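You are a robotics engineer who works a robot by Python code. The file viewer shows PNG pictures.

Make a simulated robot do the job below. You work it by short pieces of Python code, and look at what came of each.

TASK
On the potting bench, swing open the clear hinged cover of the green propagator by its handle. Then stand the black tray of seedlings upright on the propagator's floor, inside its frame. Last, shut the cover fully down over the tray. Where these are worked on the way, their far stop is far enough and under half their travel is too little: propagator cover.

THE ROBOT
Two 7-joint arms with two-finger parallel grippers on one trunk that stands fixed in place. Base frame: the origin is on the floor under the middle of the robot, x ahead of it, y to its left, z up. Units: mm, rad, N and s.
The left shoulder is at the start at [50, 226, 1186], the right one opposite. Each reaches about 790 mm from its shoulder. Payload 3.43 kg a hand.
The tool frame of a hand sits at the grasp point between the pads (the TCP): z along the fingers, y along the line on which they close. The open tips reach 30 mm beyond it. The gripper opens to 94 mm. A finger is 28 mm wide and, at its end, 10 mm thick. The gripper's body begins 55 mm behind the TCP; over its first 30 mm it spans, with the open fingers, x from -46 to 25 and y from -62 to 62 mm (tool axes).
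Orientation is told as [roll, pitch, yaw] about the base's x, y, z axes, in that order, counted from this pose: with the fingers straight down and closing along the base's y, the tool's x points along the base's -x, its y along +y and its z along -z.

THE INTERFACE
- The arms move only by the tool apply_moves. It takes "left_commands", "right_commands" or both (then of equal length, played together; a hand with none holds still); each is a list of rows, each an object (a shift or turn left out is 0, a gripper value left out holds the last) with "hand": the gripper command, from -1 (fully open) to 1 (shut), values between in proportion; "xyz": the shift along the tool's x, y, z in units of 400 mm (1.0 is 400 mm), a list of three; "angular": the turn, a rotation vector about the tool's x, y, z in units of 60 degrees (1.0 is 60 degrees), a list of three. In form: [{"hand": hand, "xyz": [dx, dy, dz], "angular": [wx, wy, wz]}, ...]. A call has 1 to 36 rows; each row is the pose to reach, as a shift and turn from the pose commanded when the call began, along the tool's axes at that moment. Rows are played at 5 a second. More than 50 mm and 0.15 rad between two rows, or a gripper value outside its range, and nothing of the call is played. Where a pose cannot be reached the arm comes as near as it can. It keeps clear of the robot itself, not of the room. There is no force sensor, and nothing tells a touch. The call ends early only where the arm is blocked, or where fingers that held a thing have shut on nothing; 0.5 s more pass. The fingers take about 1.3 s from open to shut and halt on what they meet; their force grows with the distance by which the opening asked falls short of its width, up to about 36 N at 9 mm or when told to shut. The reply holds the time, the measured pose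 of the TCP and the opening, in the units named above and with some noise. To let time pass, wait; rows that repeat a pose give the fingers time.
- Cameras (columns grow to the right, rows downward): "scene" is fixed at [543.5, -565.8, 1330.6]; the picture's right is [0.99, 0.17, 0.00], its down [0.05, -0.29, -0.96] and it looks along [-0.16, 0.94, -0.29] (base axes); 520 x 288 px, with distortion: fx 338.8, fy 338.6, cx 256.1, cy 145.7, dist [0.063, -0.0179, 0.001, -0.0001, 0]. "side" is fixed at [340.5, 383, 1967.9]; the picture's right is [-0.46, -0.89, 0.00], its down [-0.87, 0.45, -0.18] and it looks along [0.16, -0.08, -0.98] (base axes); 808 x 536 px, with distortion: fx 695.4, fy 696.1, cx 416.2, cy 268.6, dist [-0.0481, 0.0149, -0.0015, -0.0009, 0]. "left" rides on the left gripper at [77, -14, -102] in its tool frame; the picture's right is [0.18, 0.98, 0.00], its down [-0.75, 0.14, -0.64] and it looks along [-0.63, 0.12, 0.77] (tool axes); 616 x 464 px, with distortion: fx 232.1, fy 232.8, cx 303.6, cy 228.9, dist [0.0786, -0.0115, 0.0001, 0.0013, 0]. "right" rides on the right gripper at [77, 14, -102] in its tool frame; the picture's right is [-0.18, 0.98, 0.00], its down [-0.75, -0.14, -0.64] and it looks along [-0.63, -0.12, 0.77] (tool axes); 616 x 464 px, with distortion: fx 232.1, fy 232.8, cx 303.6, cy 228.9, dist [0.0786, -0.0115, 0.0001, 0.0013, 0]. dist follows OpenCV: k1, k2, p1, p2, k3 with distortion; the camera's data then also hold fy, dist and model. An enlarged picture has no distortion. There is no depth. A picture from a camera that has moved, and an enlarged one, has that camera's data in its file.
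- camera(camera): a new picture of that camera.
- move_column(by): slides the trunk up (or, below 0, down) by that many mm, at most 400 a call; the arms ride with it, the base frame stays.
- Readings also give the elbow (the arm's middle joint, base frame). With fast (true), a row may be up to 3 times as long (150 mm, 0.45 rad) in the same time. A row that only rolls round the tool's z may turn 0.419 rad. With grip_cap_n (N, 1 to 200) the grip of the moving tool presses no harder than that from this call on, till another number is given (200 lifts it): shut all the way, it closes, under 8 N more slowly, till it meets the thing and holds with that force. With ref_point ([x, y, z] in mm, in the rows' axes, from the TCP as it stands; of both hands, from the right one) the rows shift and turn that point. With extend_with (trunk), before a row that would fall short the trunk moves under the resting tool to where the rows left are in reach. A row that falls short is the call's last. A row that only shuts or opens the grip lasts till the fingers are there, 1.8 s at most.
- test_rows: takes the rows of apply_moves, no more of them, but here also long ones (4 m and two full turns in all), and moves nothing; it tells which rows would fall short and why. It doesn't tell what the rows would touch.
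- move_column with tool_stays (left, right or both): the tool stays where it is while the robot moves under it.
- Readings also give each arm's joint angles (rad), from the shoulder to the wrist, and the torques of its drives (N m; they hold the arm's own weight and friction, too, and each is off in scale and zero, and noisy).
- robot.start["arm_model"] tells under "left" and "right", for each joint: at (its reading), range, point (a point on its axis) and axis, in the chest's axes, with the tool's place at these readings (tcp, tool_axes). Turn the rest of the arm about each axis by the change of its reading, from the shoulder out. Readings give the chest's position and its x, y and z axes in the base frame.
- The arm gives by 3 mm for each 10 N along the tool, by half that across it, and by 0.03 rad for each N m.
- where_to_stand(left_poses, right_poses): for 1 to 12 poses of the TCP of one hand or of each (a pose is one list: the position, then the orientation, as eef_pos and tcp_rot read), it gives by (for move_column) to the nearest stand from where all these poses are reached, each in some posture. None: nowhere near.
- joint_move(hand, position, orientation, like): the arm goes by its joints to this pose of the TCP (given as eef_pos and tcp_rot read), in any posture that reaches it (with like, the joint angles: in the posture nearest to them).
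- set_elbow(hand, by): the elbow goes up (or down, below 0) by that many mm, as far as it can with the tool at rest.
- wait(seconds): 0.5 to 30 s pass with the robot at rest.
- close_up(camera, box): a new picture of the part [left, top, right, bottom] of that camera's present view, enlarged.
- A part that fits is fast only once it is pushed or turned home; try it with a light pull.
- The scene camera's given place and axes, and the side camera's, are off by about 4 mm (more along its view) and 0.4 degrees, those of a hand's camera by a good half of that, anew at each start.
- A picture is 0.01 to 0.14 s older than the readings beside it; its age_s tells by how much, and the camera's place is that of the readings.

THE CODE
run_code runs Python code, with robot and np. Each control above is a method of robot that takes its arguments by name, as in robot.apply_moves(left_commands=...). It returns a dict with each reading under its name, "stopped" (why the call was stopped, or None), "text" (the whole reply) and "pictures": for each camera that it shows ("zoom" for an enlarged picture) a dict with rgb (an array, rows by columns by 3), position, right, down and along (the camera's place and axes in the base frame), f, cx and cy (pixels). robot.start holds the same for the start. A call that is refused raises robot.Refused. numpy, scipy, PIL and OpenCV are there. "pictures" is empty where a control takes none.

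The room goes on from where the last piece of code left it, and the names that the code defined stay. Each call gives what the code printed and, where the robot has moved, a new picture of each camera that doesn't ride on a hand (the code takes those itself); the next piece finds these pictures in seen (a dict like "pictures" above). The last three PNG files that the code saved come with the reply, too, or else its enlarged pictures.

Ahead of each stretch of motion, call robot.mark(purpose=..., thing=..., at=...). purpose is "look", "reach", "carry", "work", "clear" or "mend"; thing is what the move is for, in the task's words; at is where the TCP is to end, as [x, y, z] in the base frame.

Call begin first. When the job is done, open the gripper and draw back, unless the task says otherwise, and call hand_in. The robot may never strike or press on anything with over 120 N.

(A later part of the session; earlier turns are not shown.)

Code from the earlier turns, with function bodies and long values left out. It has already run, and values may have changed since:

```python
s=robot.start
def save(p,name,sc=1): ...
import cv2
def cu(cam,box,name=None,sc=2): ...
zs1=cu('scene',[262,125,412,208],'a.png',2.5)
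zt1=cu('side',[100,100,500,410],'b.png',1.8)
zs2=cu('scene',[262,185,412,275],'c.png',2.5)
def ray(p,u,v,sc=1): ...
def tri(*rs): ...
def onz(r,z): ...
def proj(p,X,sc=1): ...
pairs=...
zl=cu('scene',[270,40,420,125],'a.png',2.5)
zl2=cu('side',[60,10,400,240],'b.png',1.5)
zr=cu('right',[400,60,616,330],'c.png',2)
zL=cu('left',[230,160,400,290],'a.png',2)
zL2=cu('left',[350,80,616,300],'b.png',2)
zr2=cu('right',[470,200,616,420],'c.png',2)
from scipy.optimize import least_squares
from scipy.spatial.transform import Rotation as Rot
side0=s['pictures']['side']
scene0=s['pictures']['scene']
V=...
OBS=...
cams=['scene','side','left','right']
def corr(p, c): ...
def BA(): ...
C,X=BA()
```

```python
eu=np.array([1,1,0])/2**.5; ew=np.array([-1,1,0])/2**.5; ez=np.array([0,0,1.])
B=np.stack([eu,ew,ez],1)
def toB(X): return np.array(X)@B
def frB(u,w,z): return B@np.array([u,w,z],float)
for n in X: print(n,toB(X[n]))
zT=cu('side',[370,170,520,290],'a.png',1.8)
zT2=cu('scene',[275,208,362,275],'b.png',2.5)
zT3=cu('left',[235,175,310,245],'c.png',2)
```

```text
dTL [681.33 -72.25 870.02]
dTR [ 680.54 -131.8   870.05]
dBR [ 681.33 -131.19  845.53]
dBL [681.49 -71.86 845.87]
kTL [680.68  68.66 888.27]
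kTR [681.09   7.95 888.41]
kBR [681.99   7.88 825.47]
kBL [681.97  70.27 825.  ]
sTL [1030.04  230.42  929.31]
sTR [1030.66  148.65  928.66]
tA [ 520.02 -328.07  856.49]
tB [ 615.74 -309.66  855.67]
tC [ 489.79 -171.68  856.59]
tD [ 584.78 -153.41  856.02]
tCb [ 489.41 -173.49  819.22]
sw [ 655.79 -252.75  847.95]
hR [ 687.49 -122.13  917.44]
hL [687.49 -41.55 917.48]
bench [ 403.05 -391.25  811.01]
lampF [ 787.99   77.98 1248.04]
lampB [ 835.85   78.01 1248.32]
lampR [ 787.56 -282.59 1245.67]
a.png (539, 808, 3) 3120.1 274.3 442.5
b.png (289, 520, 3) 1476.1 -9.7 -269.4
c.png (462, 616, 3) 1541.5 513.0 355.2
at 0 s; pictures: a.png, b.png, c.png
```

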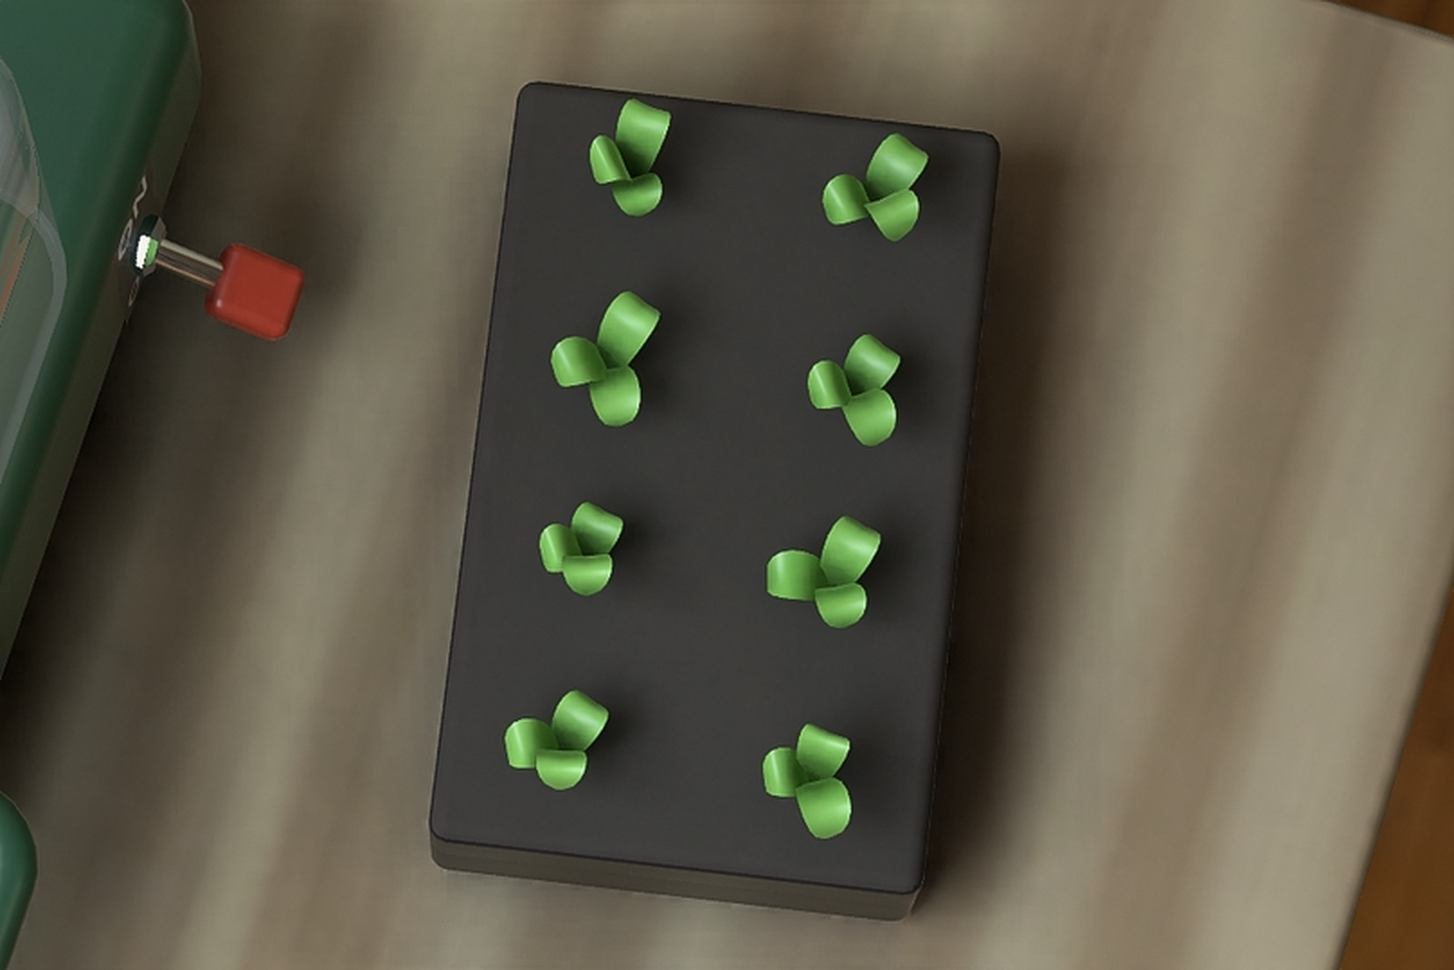

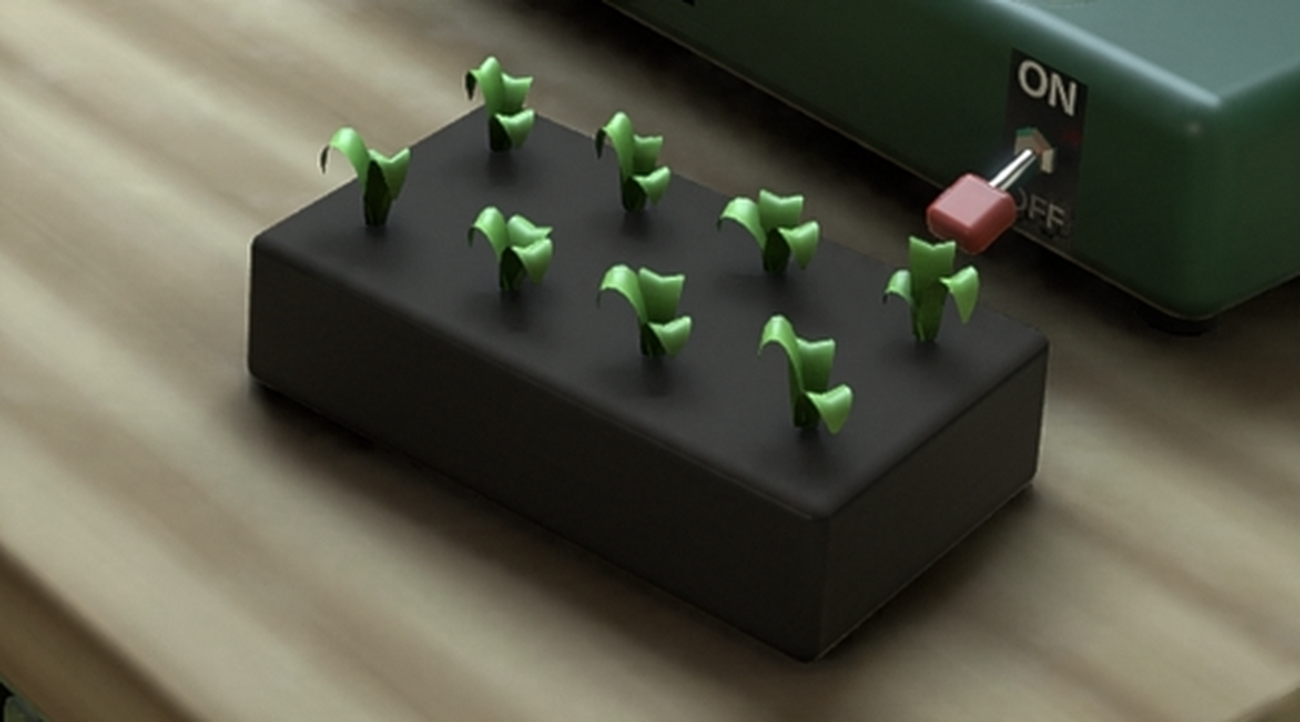

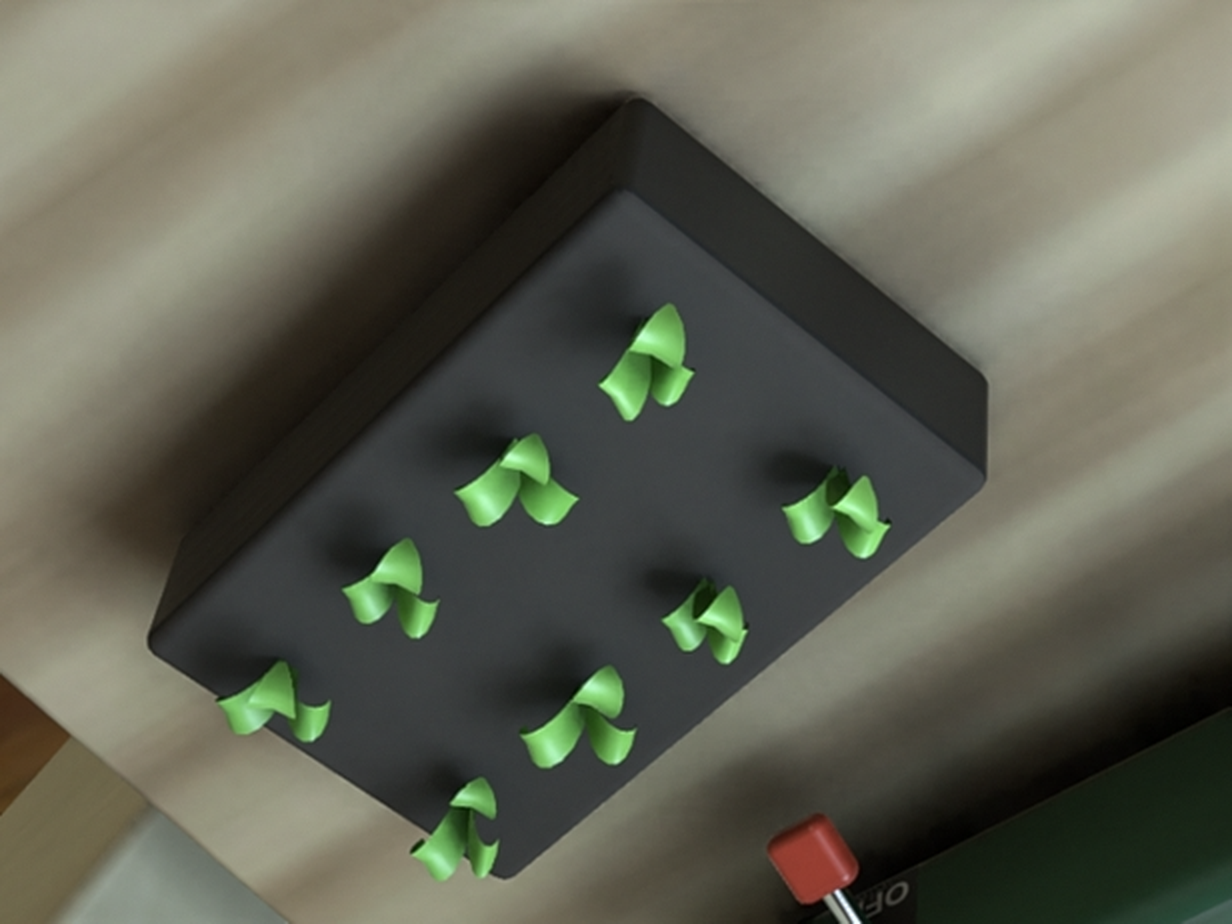

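```python
def R_(p,cam,u,v,sc): return ray(corr(p,C[cam]),u,v,sc)
pts=[(516,100),(429,822),(1000,152),(922,875),(540,82),(980,131),(450,843),(900,893)]
P=[toB(onz(R_(zT,'side',*q,1.8),856)) for q in pts]
for q in P: print(q)
d=P[1]-P[0]; d/=np.linalg.norm(d); n=np.array([d[1],-d[0],0])
print(np.degrees(np.arctan2(-d[0],d[1])),[q@n for q in P[:4]],[q@d for q in P[4:]])
zA=cu('side',[130,300,340,420],'a.png',1.8)
zB=cu('scene',[272,128,362,178],'b.png',2.5)
zC=cu('side',[220,110,400,230],'c.png',1.8)
```

```text
[ 616.6  -305.54  856.  ]
[ 587.28 -156.21  856.  ]
[ 518.37 -325.29  856.  ]
[ 489.62 -176.12  856.  ]
[ 613.06 -310.72  856.  ]
[ 523.6  -328.33  856.  ]
[ 581.94 -153.42  856.  ]
[ 492.76 -171.26  856.  ]
11.109864783161601 [np.float64(546.1718086477098), np.float64(546.1718086477099), np.float64(445.9790490229742), np.float64(446.51232841828306)] [np.float64(-423.03218065962625), np.float64(-423.07002529096354), np.float64(-262.67566252880215), np.float64(-263.00484508769455)]
a.png (539, 808, 3) 2642.8 1097.8 -81.1
b.png (289, 520, 3) 1957.9 -90.3 102.1
c.png (539, 808, 3) 3106.3 880.3 710.7
at 0 s; pictures: a.png, b.png, c.png
```

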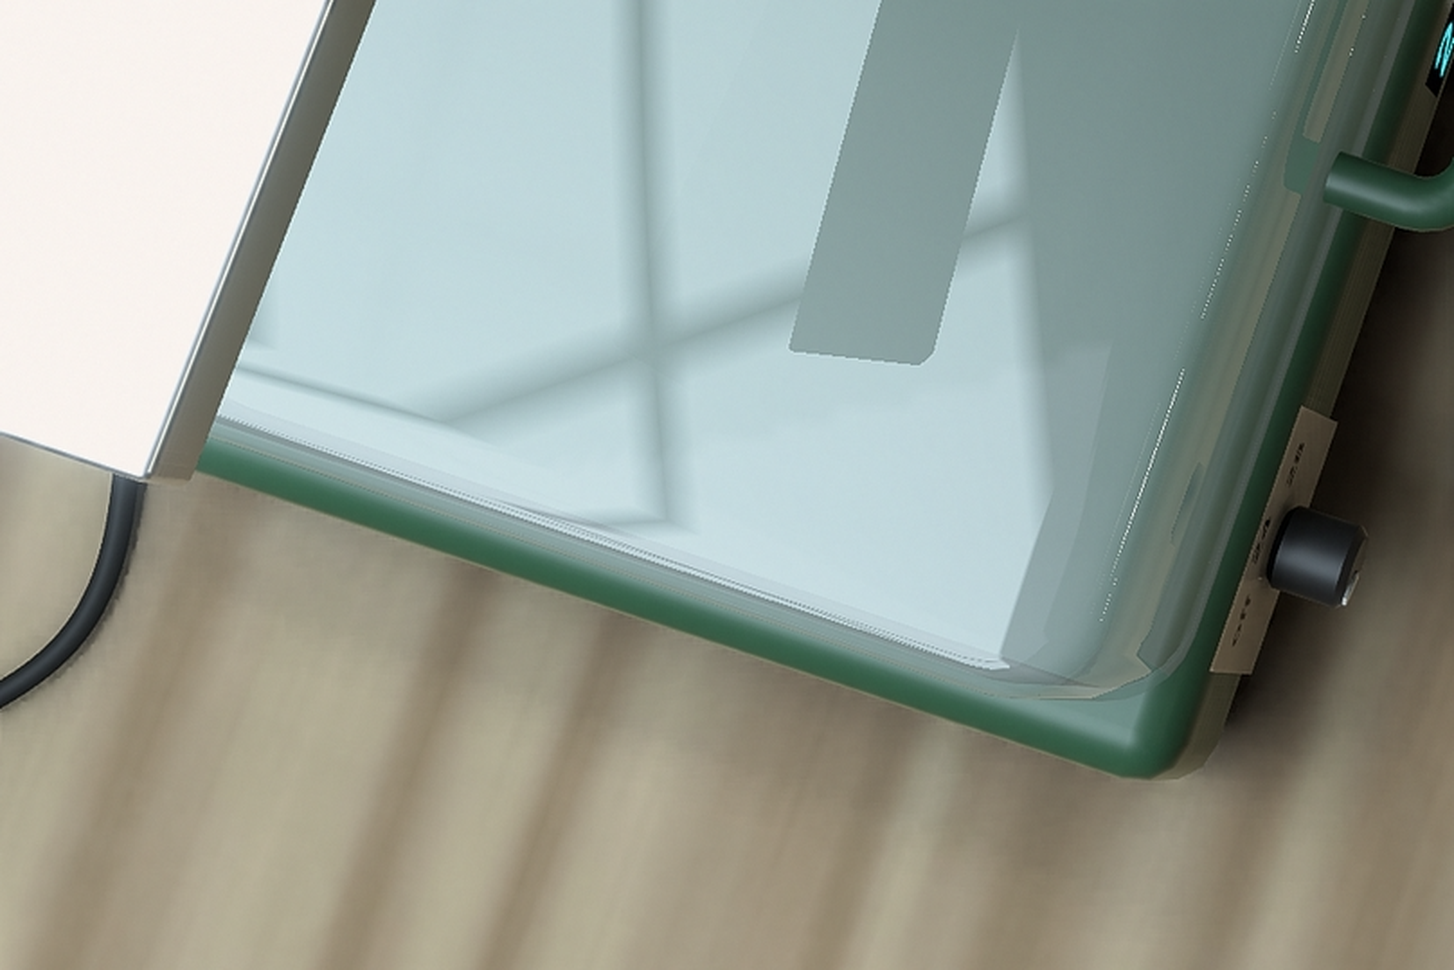

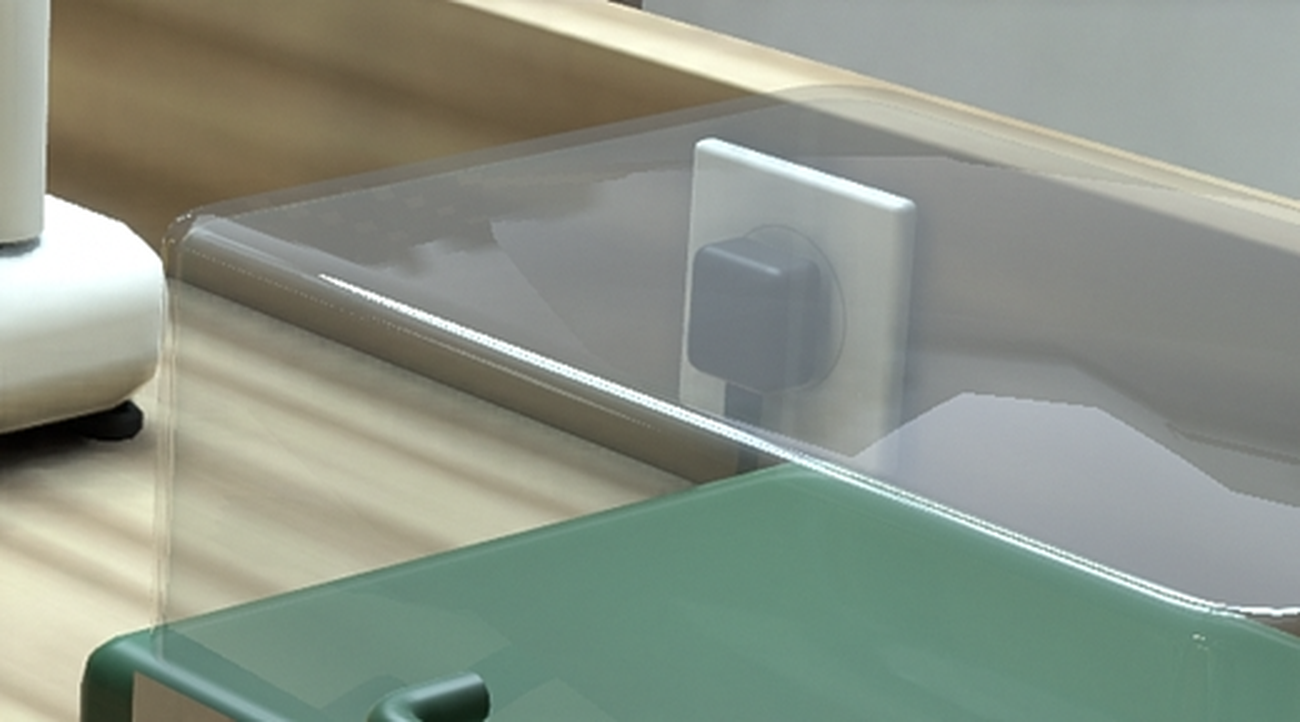

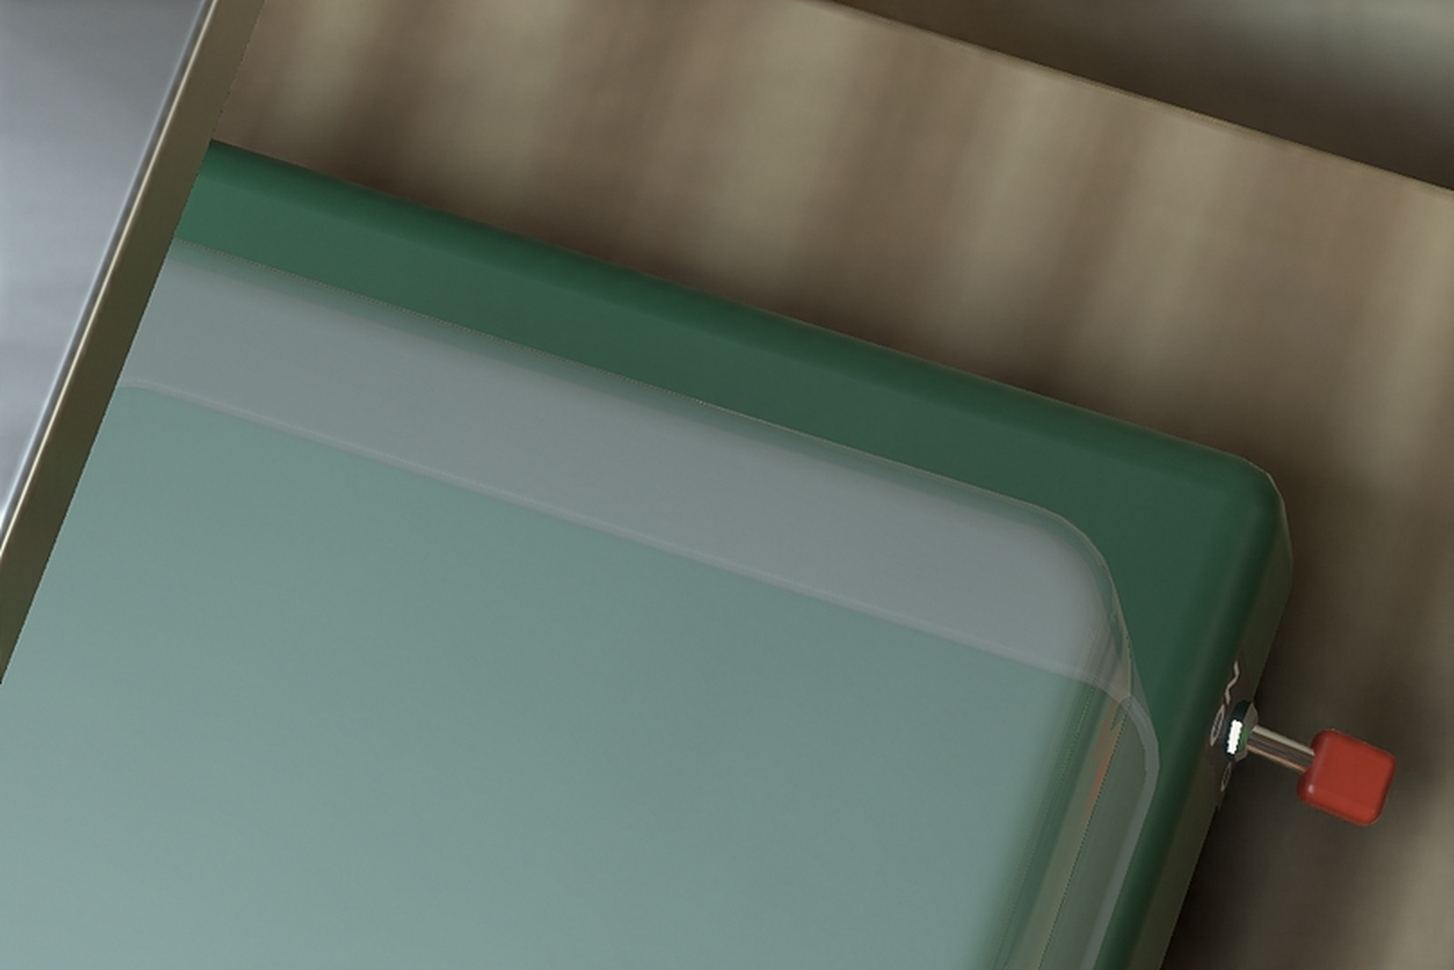

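```python
def onB(r,i,val):
    o,d=r; o=toB(o); d=toB(d); return o+d*(val-o[i])/d[i]
zf=892
for q in [(1157,770),(1108,940),(1080,672),(600,522),(150,380),(120,385)]: print('rim',q,onB(R_(zC,'side',*q,1.8),2,zf))
for q in [(1235,455),(215,140)]: print('base edge',onB(R_(zC,'side',*q,1.8),2,884))
for q in [(1115,775),(200,471)]: print('base edge L',onB(R_(zA,'side',*q,1.8),2,884))
for q in [(200,615),(780,467)]: print('base far L edge',onB(R_(zB,'scene',*q,2.5),2,zf-1), onB(R_(zB,'scene',*q,2.5),1,86))
for q in [(1100,497),(900,420)]: print('base rear edge',onB(R_(zs1,'scene',*q,2.5),2,zf-1))
for q in [(1040,508),(180,240)]: print('top right edge',onB(R_(zC,'side',*q,1.8),1,-240))
for q in [(1105,322),(900,392)]: print('top right edge scene',onB(R_(zs1,'scene',*q,2.5),1,-238))
for q in [(230,195),(800,88)]: print('top left edge',onB(R_(zB,'scene',*q,2.5),1,70))
for q in [(930,97),(1290,205)]: print('top rear edge',onB(R_(zB,'scene',*q,2.5),2,1000))
for q in [(832,187),(1085,90)]: print('rim right scene',onB(R_(zs2,'scene',*q,2.5),1,-242))
zH=cu('side',[290,250,400,340],'a.png',1.5)
zH2=cu('scene',[285,165,345,200],'b.png',2.5)
zH3=cu('left',[315,205,385,260],'c.png',2)
```

```text
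rim (1157, 770) [ 686.94 -231.1   892.  ]
rim (1108, 940) [ 685.12 -195.15  892.  ]
rim (1080, 672) [ 708.03 -245.6   892.  ]
rim (600, 522) [ 809.84 -245.82  892.  ]
rim (150, 380) [ 906.32 -246.3   892.  ]
rim (120, 385) [ 911.72 -243.46  892.  ]
base edge [ 694.17 -300.44  884.  ]
base edge [ 914.53 -300.73  884.  ]
base edge L [694.58  98.15 884.  ]
base edge L [914.69  97.66 884.  ]
base far L edge [712.6  83.2 891. ] [714.96  86.   889.58]
base far L edge [911.91  81.32 891.  ] [916.96  86.   888.62]
base rear edge [ 926.7  -183.03  891.  ]
base rear edge [928.17 -89.99 891.  ]
top right edge [ 701.76 -240.   1017.78]
top right edge [ 863.91 -240.   1019.4 ]
top right edge scene [ 829.68 -238.    996.95]
top right edge scene [ 724.21 -238.    994.61]
top left edge [ 706.22   70.   1003.1 ]
top left edge [ 897.12   70.   1001.01]
top rear edge [ 921.54   47.84 1000.  ]
top rear edge [ 919.41  -67.94 1000.  ]
rim right scene [ 709.09 -242.    886.27]
rim right scene [ 854.14 -242.    884.64]
a.png (539, 808, 3) 4157.2 830.1 110.8
b.png (289, 520, 3) 2799.5 -224.9 -158.8
c.png (462, 616, 3) 1959.0 -79.8 200.6
at 0 s; pictures: a.png, b.png, c.png
```

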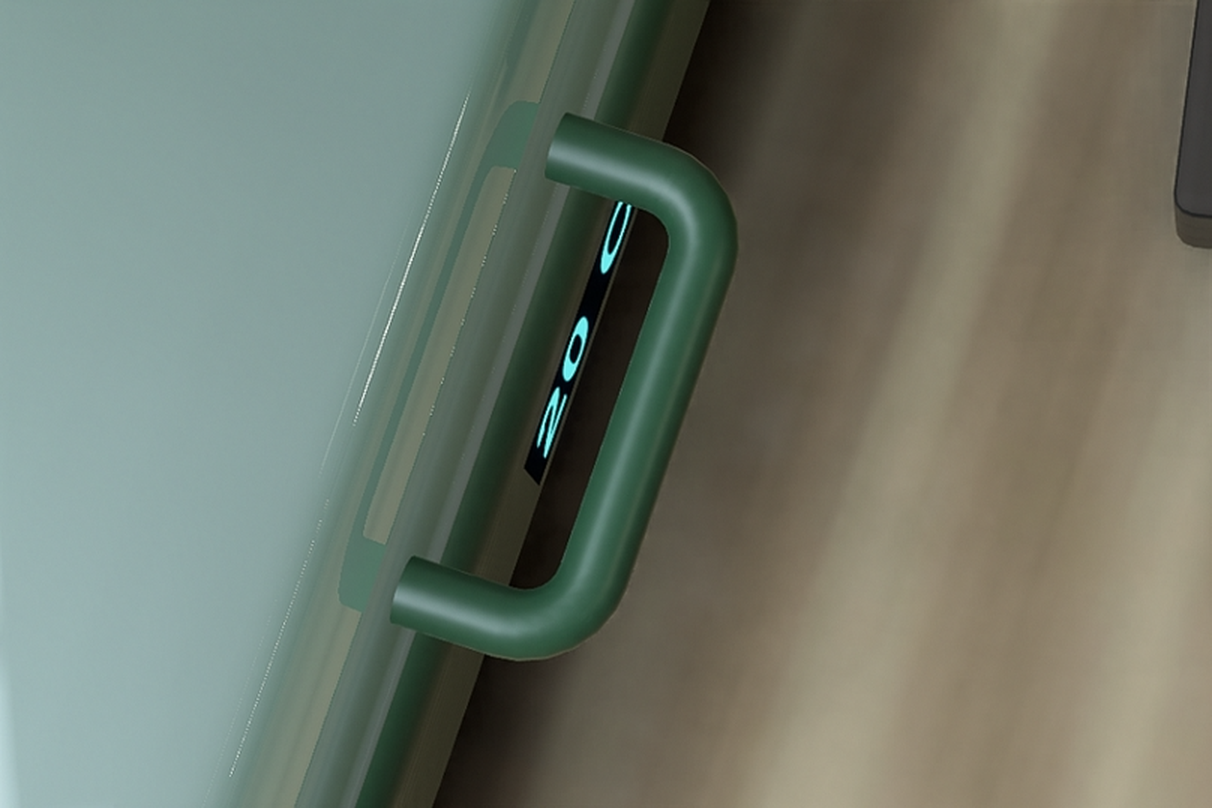

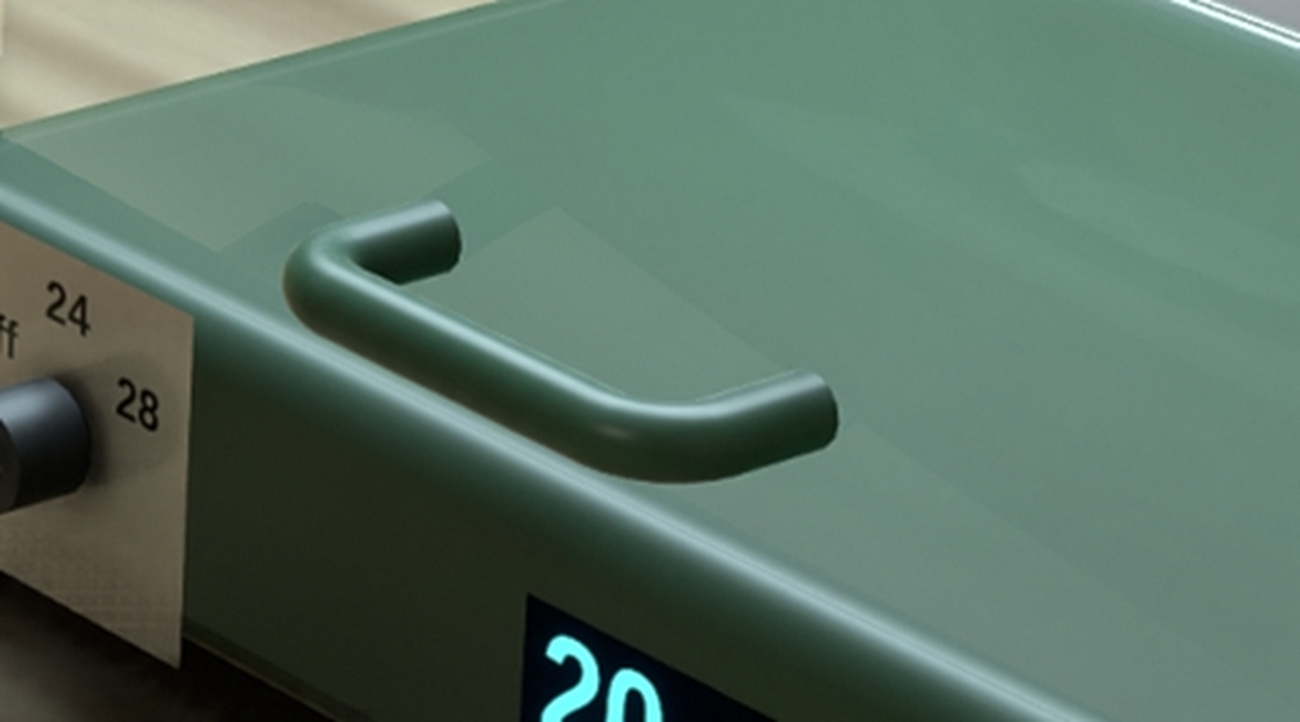

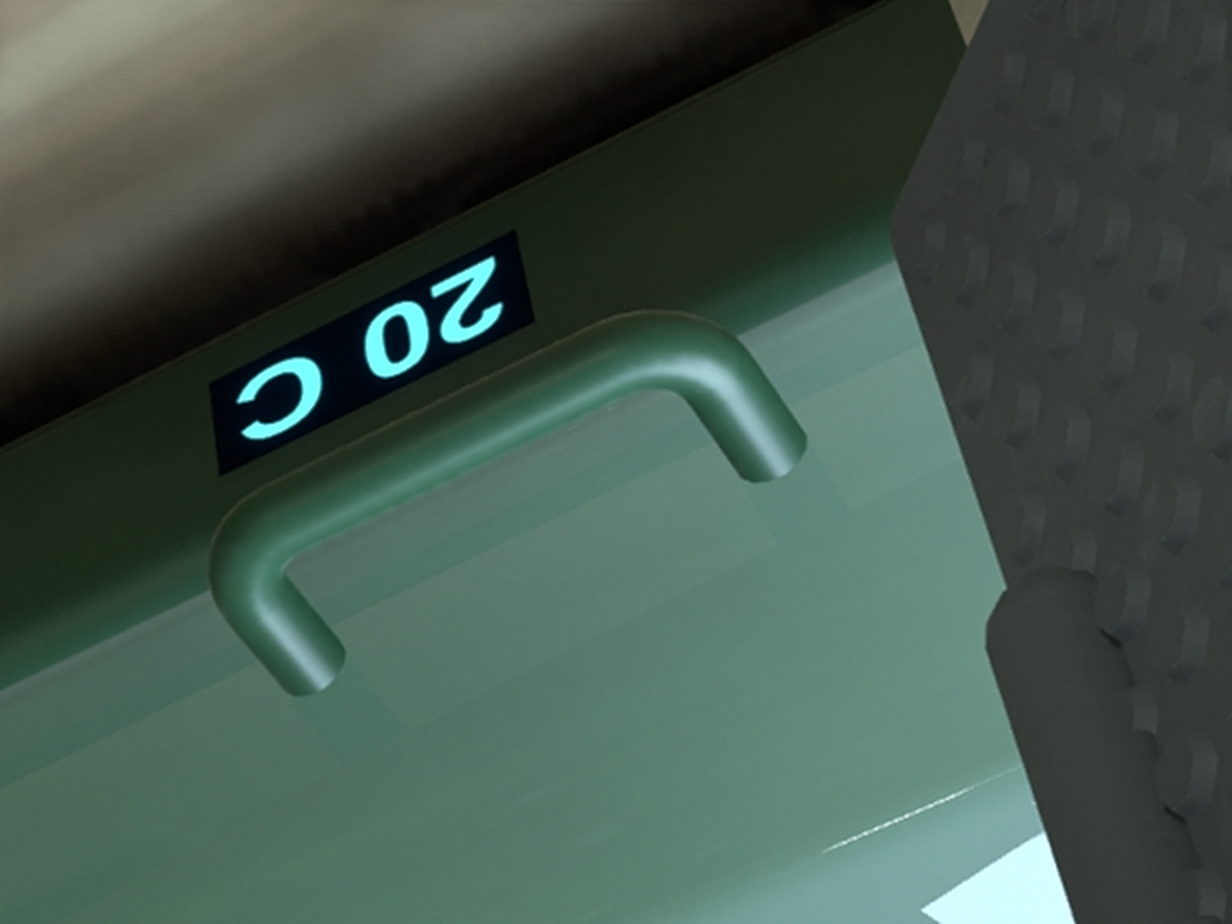

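```python
for q in [(680,440),(613,420),(557,147),(403,590),(730,280),(632,580)]: print('h',q,onB(R_(zH,'side',*q,1.5),2,917.5))
print(toB(tri(R_(zH,'side',557,147,1.5),R_(zH2,'scene',817,407,2.5),R_(zH3,'left',314,668,2))[0]))
print(toB(tri(R_(zH,'side',403,590,1.5),R_(zH2,'scene',443,235,2.5),R_(zH3,'left',773,452,2))[0]))
# pot
print('pot',toB(tri(R_(side0,'side',391,460,1),R_(scene0,'scene',232.5,171.5,1),R_(zL2,'left',376,226,2))[0]))
print(onB(R_(side0,'side',354,460,1),2,905),onB(R_(side0,'side',429,460,1),2,905))
for q in [(551,181),(448,534),(262,92)]: print('bench',onB(R_(side0,'side',*q,1),2,815))
for q in [(462,108),(185,800)]: print('backboard',onB(R_(zl2,'side',*q,1.5),0,1040))
print('post',toB(tri(R_(zl2,'side',520,340,1.5),R_(zr2,'right',800,430,2))[0]))
a=cu('scene',[0,0,520,288],'a.png',2.5)
b=cu('side',[400,150,808,536],'b.png',1.6)
c=cu('scene',[80,0,280,150],'c.png',2.5)
```

```text
h (680, 440) [650.03 -80.05 917.5 ]
h (613, 420) [661.99 -79.83 917.5 ]
h (557, 147) [ 686.37 -121.63  917.5 ]
h (403, 590) [686.49 -41.49 917.5 ]
h (730, 280) [ 650.73 -108.77  917.5 ]
h (632, 580) [650.11 -54.92 917.5 ]
[ 687.11 -121.95  917.73]
[687.34 -41.54 917.35]
pot [520.47 130.88 912.73]
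[573.42 147.05 905.  ] [467.22 112.98 905.  ]
bench [ 403.35 -389.92  815.  ]
bench [399.74 220.35 815.  ]
bench [ 936.6  -392.02  815.  ]
backboard [1040.   -397.61  935.43]
backboard [1040.    -53.22  929.26]
post [ 954.12 -283.54  978.48]
a.png (289, 520, 3) 343.2 256.1 146.2
b.png (539, 808, 3) 951.6 226.0 164.1
c.png (289, 520, 3) 658.6 405.2 280.5
at 0 s; pictures: a.png, b.png, c.png
```

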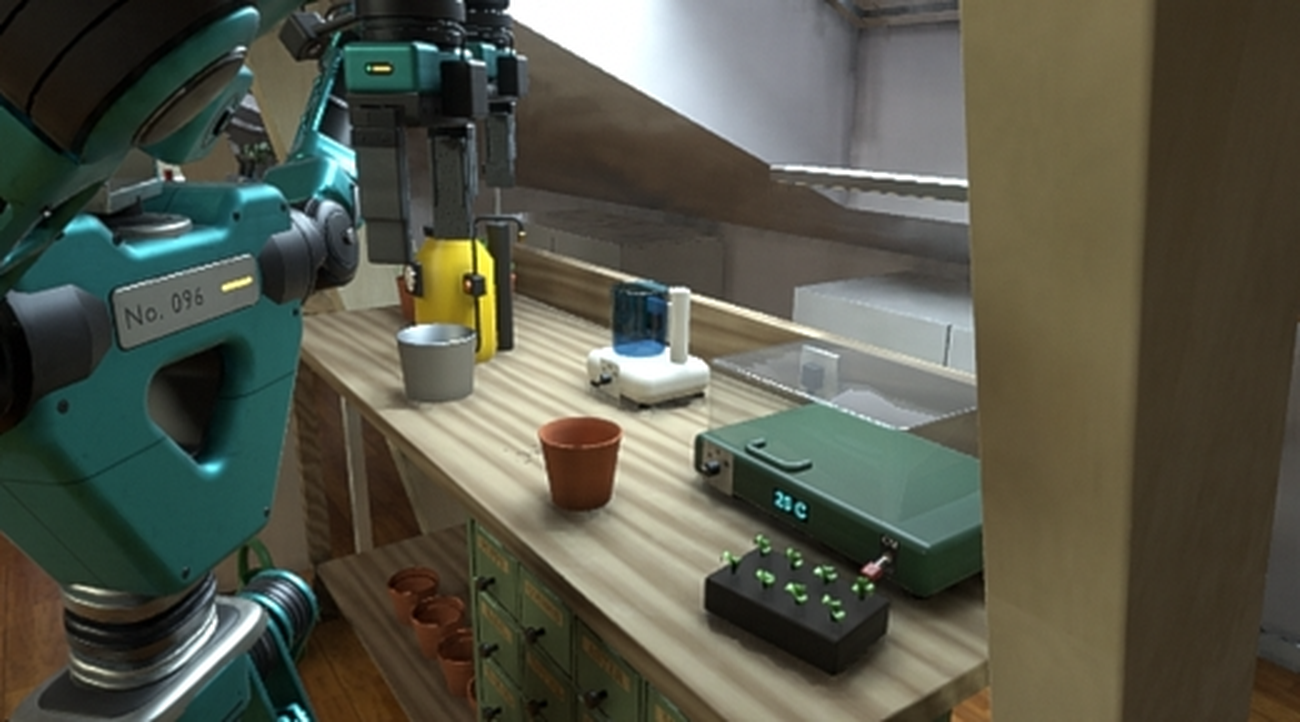

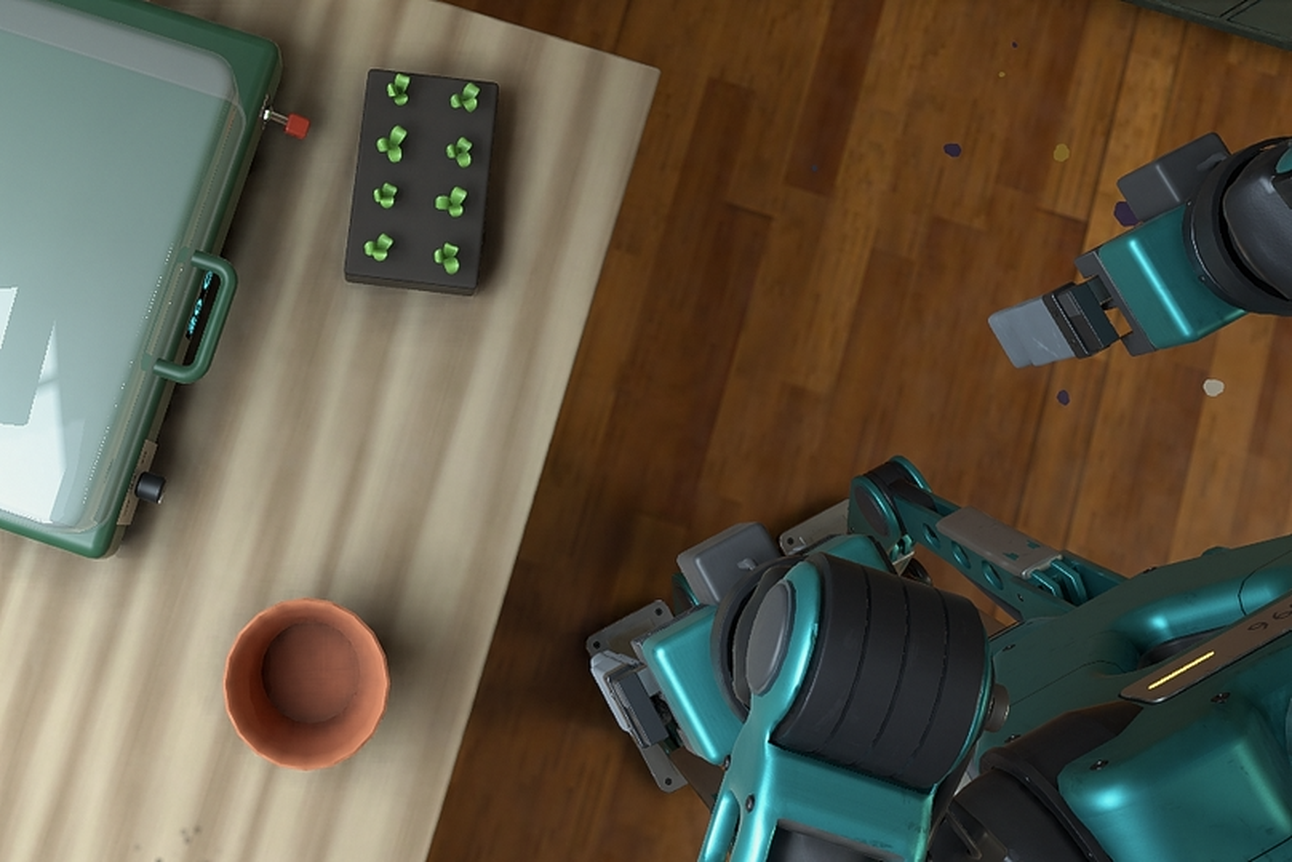

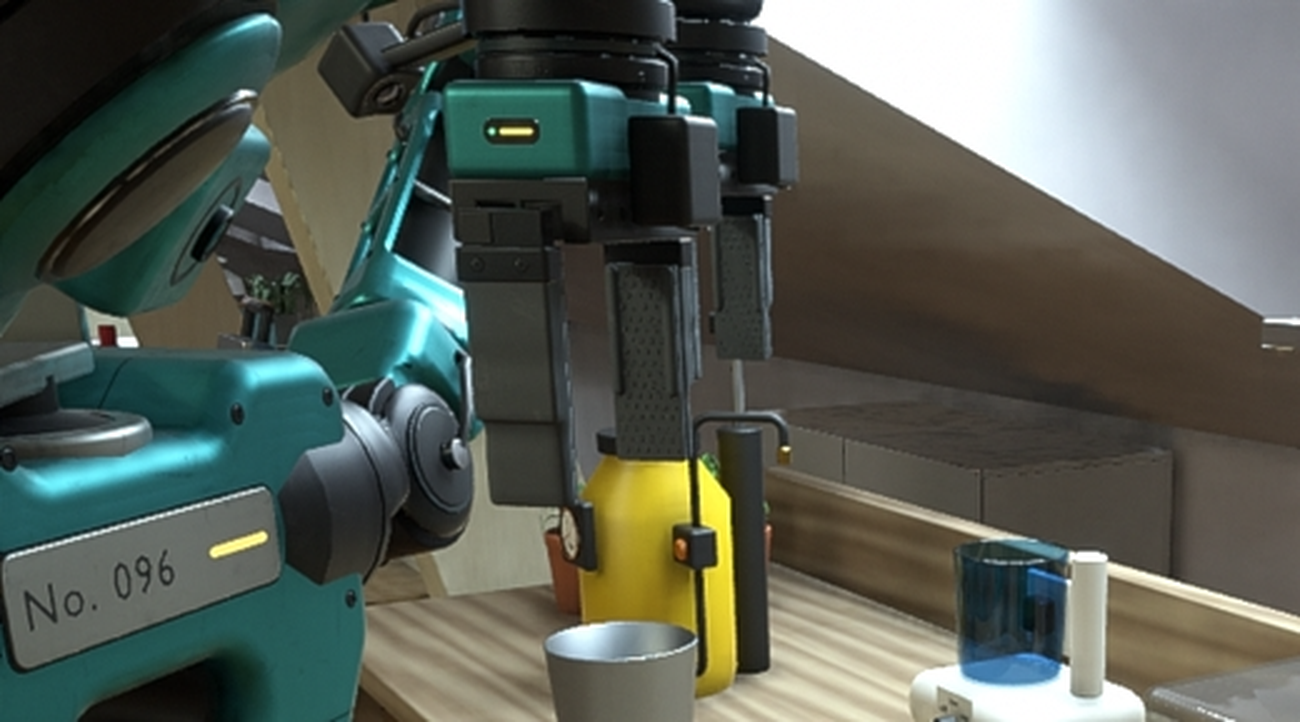

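```python
from scipy.spatial.transform import Slerp
AM=s['arm_model']; R0=np.diag([-1.,1,-1])
def rpy2R(r): return Rot.from_euler('xyz',r).as_matrix()@R0
def R2rpy(R): return Rot.from_matrix(R@R0.T).as_euler('xyz')
def fk(h,q,zc=1186.3):
    m=AM[h]; R=np.eye(3); t=np.array([0,0,zc]); pts=[];axs=[]
    for i in range(7):
        p=np.array(m['point'][i]); a=np.array(m['axis'][i]); a=a/np.linalg.norm(a)
        pts.append(R@p+t); axs.append(R@a)
        Ri=Rot.from_rotvec(a*(q[i]-m['at'][i])).as_matrix()
        t=t+R@(p-Ri@p); R=R@Ri
    return R@np.array(m['tcp'])+t, R@np.array(m['tool_axes']).T, np.array(pts), np.array(axs)
def ikstep(h,q,p,R,zc=1186.3,it=30):
    q=np.array(q,float); rg=np.array(AM[h]['range'])
    for _ in range(it):
        P,Q,pts,axs=fk(h,q,zc)
        e=np.r_[(p-P)/300,Rot.from_matrix(R@Q.T).as_rotvec()]
        if np.linalg.norm(e)<1e-4: break
        J=np.vstack([np.cross(axs,P-pts).T/300,axs.T])
        dq=J.T@np.linalg.solve(J@J.T+1e-4*np.eye(6),e)
        q=np.clip(q+dq*min(1,0.3/np.abs(dq).max()),rg[:,0],rg[:,1])
    return q,np.linalg.norm(e)
def Rh(pitch,yaw=0):
    # horizontal hand: z along +u, y up, x left; pitch down (deg); yaw about closing axis
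    Rb=np.stack([ew,ez,eu],1)
    return Rot.from_rotvec(ew*np.radians(pitch)).as_matrix()@Rot.from_rotvec(ez*np.radians(yaw)).as_matrix()@Rb
def Rd(yaw=0,lean=0):
    return Rot.from_rotvec(ez*np.radians(45+yaw)).as_matrix()@Rot.from_rotvec([0,-np.radians(lean),0]).as_matrix()@R0
def lin(a,b,n):
    sl=Slerp([0,1],Rot.from_matrix([a[1],b[1]]))
    return [(a[0]+(b[0]-a[0])*t,sl(t).as_matrix()) for t in np.arange(1,n+1)/n]
def sim(q,path,zc=1186.3,every=1,h='left'):
    for i,(p,R) in enumerate(path):
        q,e=ikstep(h,q,p,R,zc)
        if i%every==every-1 or i==len(path)-1:
            pts=fk(h,q,zc)[2]; print(i,toB(p).round(0),q,'e%.3f'%e,'elb',toB(pts[3]).round(0),'wr',toB(pts[5]).round(0))
    return q
HG=np.array([926.,889.]); BAR=np.array([656.,917.5]); WH=-81.7
def bar(th):
    t=np.radians(th); d=BAR-HG
    return frB(HG[0]+d[0]*np.cos(t)+d[1]*np.sin(t),WH,HG[1]-d[0]*np.sin(t)+d[1]*np.cos(t))
def hp(th,pitch,back=13,yaw=0):
    R=Rh(pitch,yaw); return (bar(th)-R[:,2]*back,R)
q0=np.array(s['left_joint angles']); P0=(np.array(s['left_eef_pos']),rpy2R(s['left_tcp_rot']))
pre=hp(0,15,80,-10)
q=sim(q0,lin(P0,pre,20),every=4); print()
q=sim(q,lin(pre,hp(0,15,13,-10),3)+[hp(t,15-20*t/80,13,-10) for t in range(5,91,5)],every=3);print()
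a=hp(90,-7.5,13,-10); b=hp(90,-7.5,280,-10)
q=sim(q,lin(a,b,6),every=3);print()
c=(frB(621,-227,920),Rd(11)); d_=(frB(621,-227,855),Rd(11)); e_=(frB(490,-240,855),Rd(0)); f_=(frB(495,-240,930),Rd(0)); g_=(frB(330,-240,836),Rh(0))
q=sim(q,lin(b,c,15)+lin(c,d_,5)+lin(d_,e_,5)+lin(e_,f_,5)+lin(f_,g_,20),every=5);print()
h_=(frB(368,-240,836),Rh(0)); i_=(frB(400,-220,930),Rh(0)); j_=(frB(648,-82,910),Rh(0))
q=sim(q,lin(g_,h_,5)+lin(h_,i_,5)+lin(i_,j_,10),every=5)
```

```text
3 [ 393.    1. 1204.] [ 0.1   2.28  0.53  2.29 -0.9   1.57 -2.44] e0.000 elb [ 350.  285. 1393.] wr [ 343.   -9. 1387.]
7 [ 440.  -16. 1137.] [-0.08  2.36  0.44  2.45 -1.36  1.35 -2.36] e0.000 elb [ 368.  246. 1405.] wr [ 343.  -28. 1300.]
11 [ 487.  -34. 1071.] [-0.4   2.5   0.32  2.51 -1.96  1.25 -2.08] e0.000 elb [ 400.  169. 1406.] wr [ 350.  -38. 1203.]
15 [ 533.  -51. 1004.] [-0.83  2.57  0.25  2.4  -2.51  1.44 -1.87] e0.000 elb [ 453.   94. 1345.] wr [ 367.  -40. 1097.]
19 [580. -68. 938.] [-1.15  2.57  0.22  2.13 -2.86  1.62 -1.85] e0.145 elb [ 481.   67. 1273.] wr [ 413.  -38. 1006.]

2 [644. -79. 921.] [-1.15  2.57  0.18  1.89 -2.86  1.41 -1.84] e0.217 elb [ 481.   68. 1273.] wr [ 482.  -49. 1002.]
5 [660. -79. 989.] [-1.06  2.57  0.13  1.96 -2.86  1.38 -1.93] e0.085 elb [ 475.   75. 1295.] wr [ 478.  -42. 1024.]
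8 [ 694.  -79. 1050.] [-0.89  2.57  0.06  1.93 -2.86  1.28 -1.99] e0.072 elb [ 461.   91. 1331.] wr [ 509.  -43. 1074.]
11 [ 742.  -79. 1101.] [-0.81  2.57  0.01  1.79 -2.86  1.13 -2.03] e0.090 elb [ 452.  100. 1347.] wr [ 557.  -42. 1111.]
14 [ 803.  -79. 1137.] [-0.85  2.57 -0.01  1.55 -2.86  0.97 -2.03] e0.141 elb [ 457.   97. 1340.] wr [ 618.  -38. 1133.]
17 [ 871.  -79. 1156.] [-1.01  2.57 -0.04  1.19 -2.86  0.8  -1.95] e0.227 elb [ 472.   82. 1305.] wr [ 689.  -24. 1136.]
20 [ 942.  -79. 1157.] [-1.15  2.57 -0.12  0.65 -2.86  0.57 -1.76] e0.488 elb [ 483.   73. 1271.] wr [ 762.    7. 1205.]

2 [ 811.  -56. 1140.] [-0.9   2.57 -0.15  1.54 -2.86  1.11 -1.84] e0.344 elb [ 462.   94. 1328.] wr [ 626.    2. 1101.]
5 [ 681.  -33. 1123.] [-0.73  2.57 -0.15  2.1  -2.86  1.52 -1.87] e0.309 elb [ 444.  113. 1362.] wr [ 492.   12. 1089.]

4 [ 661.  -98. 1055.] [-0.99  2.57  0.49  1.8  -2.28  1.51 -1.94] e0.000 elb [ 467.   75. 1314.] wr [ 488. -144. 1119.]
9 [ 641. -162.  988.] [-1.15  2.57  0.78  1.34 -1.67  1.38 -1.86] e0.166 elb [ 477.   59. 1280.] wr [ 567. -199. 1170.]
14 [ 621. -227.  920.] [-1.15  2.57  0.65  0.99 -0.84  1.07 -1.9 ] e0.457 elb [ 478.   61. 1278.] wr [ 663. -155. 1199.]
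19 [ 621. -227.  855.] [-1.15  2.57  0.55  0.99 -0.75  0.92 -1.93] e0.657 elb [ 479.   62. 1277.] wr [ 672. -139. 1181.]
24 [ 490. -240.  855.] [-1.15  2.57  0.69  1.45 -1.15  0.84 -1.57] e0.489 elb [ 478.   60. 1279.] wr [ 550. -187. 1135.]
29 [ 495. -240.  930.] [-1.15  2.57  0.82  1.46 -1.15  1.03 -1.59] e0.261 elb [ 477.   59. 1281.] wr [ 532. -206. 1164.]
34 [ 454. -240.  906.] [-1.15  2.57  0.9   1.6  -1.55  1.32 -1.42] e0.570 elb [ 476.   58. 1282.] wr [ 483. -214. 1170.]
39 [ 412. -240.  883.] [-1.15  2.57  0.91  1.75 -1.78  1.65 -1.29] e0.943 elb [ 476.   58. 1282.] wr [ 443. -207. 1157.]
44 [ 371. -240.  860.] [-1.15  2.57  0.86  1.87 -1.85  2.   -1.13] e1.391 elb [ 477.   58. 1281.] wr [ 415. -190. 1136.]
49 [ 330. -240.  836.] [-1.15  2.57  0.72  1.86 -1.76  2.01 -0.87] e1.925 elb [ 478.   60. 1279.] wr [ 434. -170. 1100.]

4 [ 368. -240.  836.] [-1.15  2.57  0.67  1.85 -1.91  2.01 -1.01] e1.804 elb [ 478.   60. 1278.] wr [ 442. -163. 1090.]
9 [ 400. -220.  930.] [-1.15  2.57  0.7   1.97 -2.08  2.01 -1.36] e1.306 elb [ 478.   60. 1279.] wr [ 406. -156. 1091.]
14 [ 524. -151.  920.] [-1.15  2.57  0.52  1.94 -2.57  2.01 -1.77] e0.807 elb [ 479.   62. 1276.] wr [ 433. -127. 1055.]
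19 [648. -82. 910.] [-1.15  2.57  0.29  1.76 -2.8   1.77 -1.83] e0.624 elb [ 481.   66. 1274.] wr [ 508.  -88. 1024.]
at 0 s; pictures: none, as the robot has not moved
```

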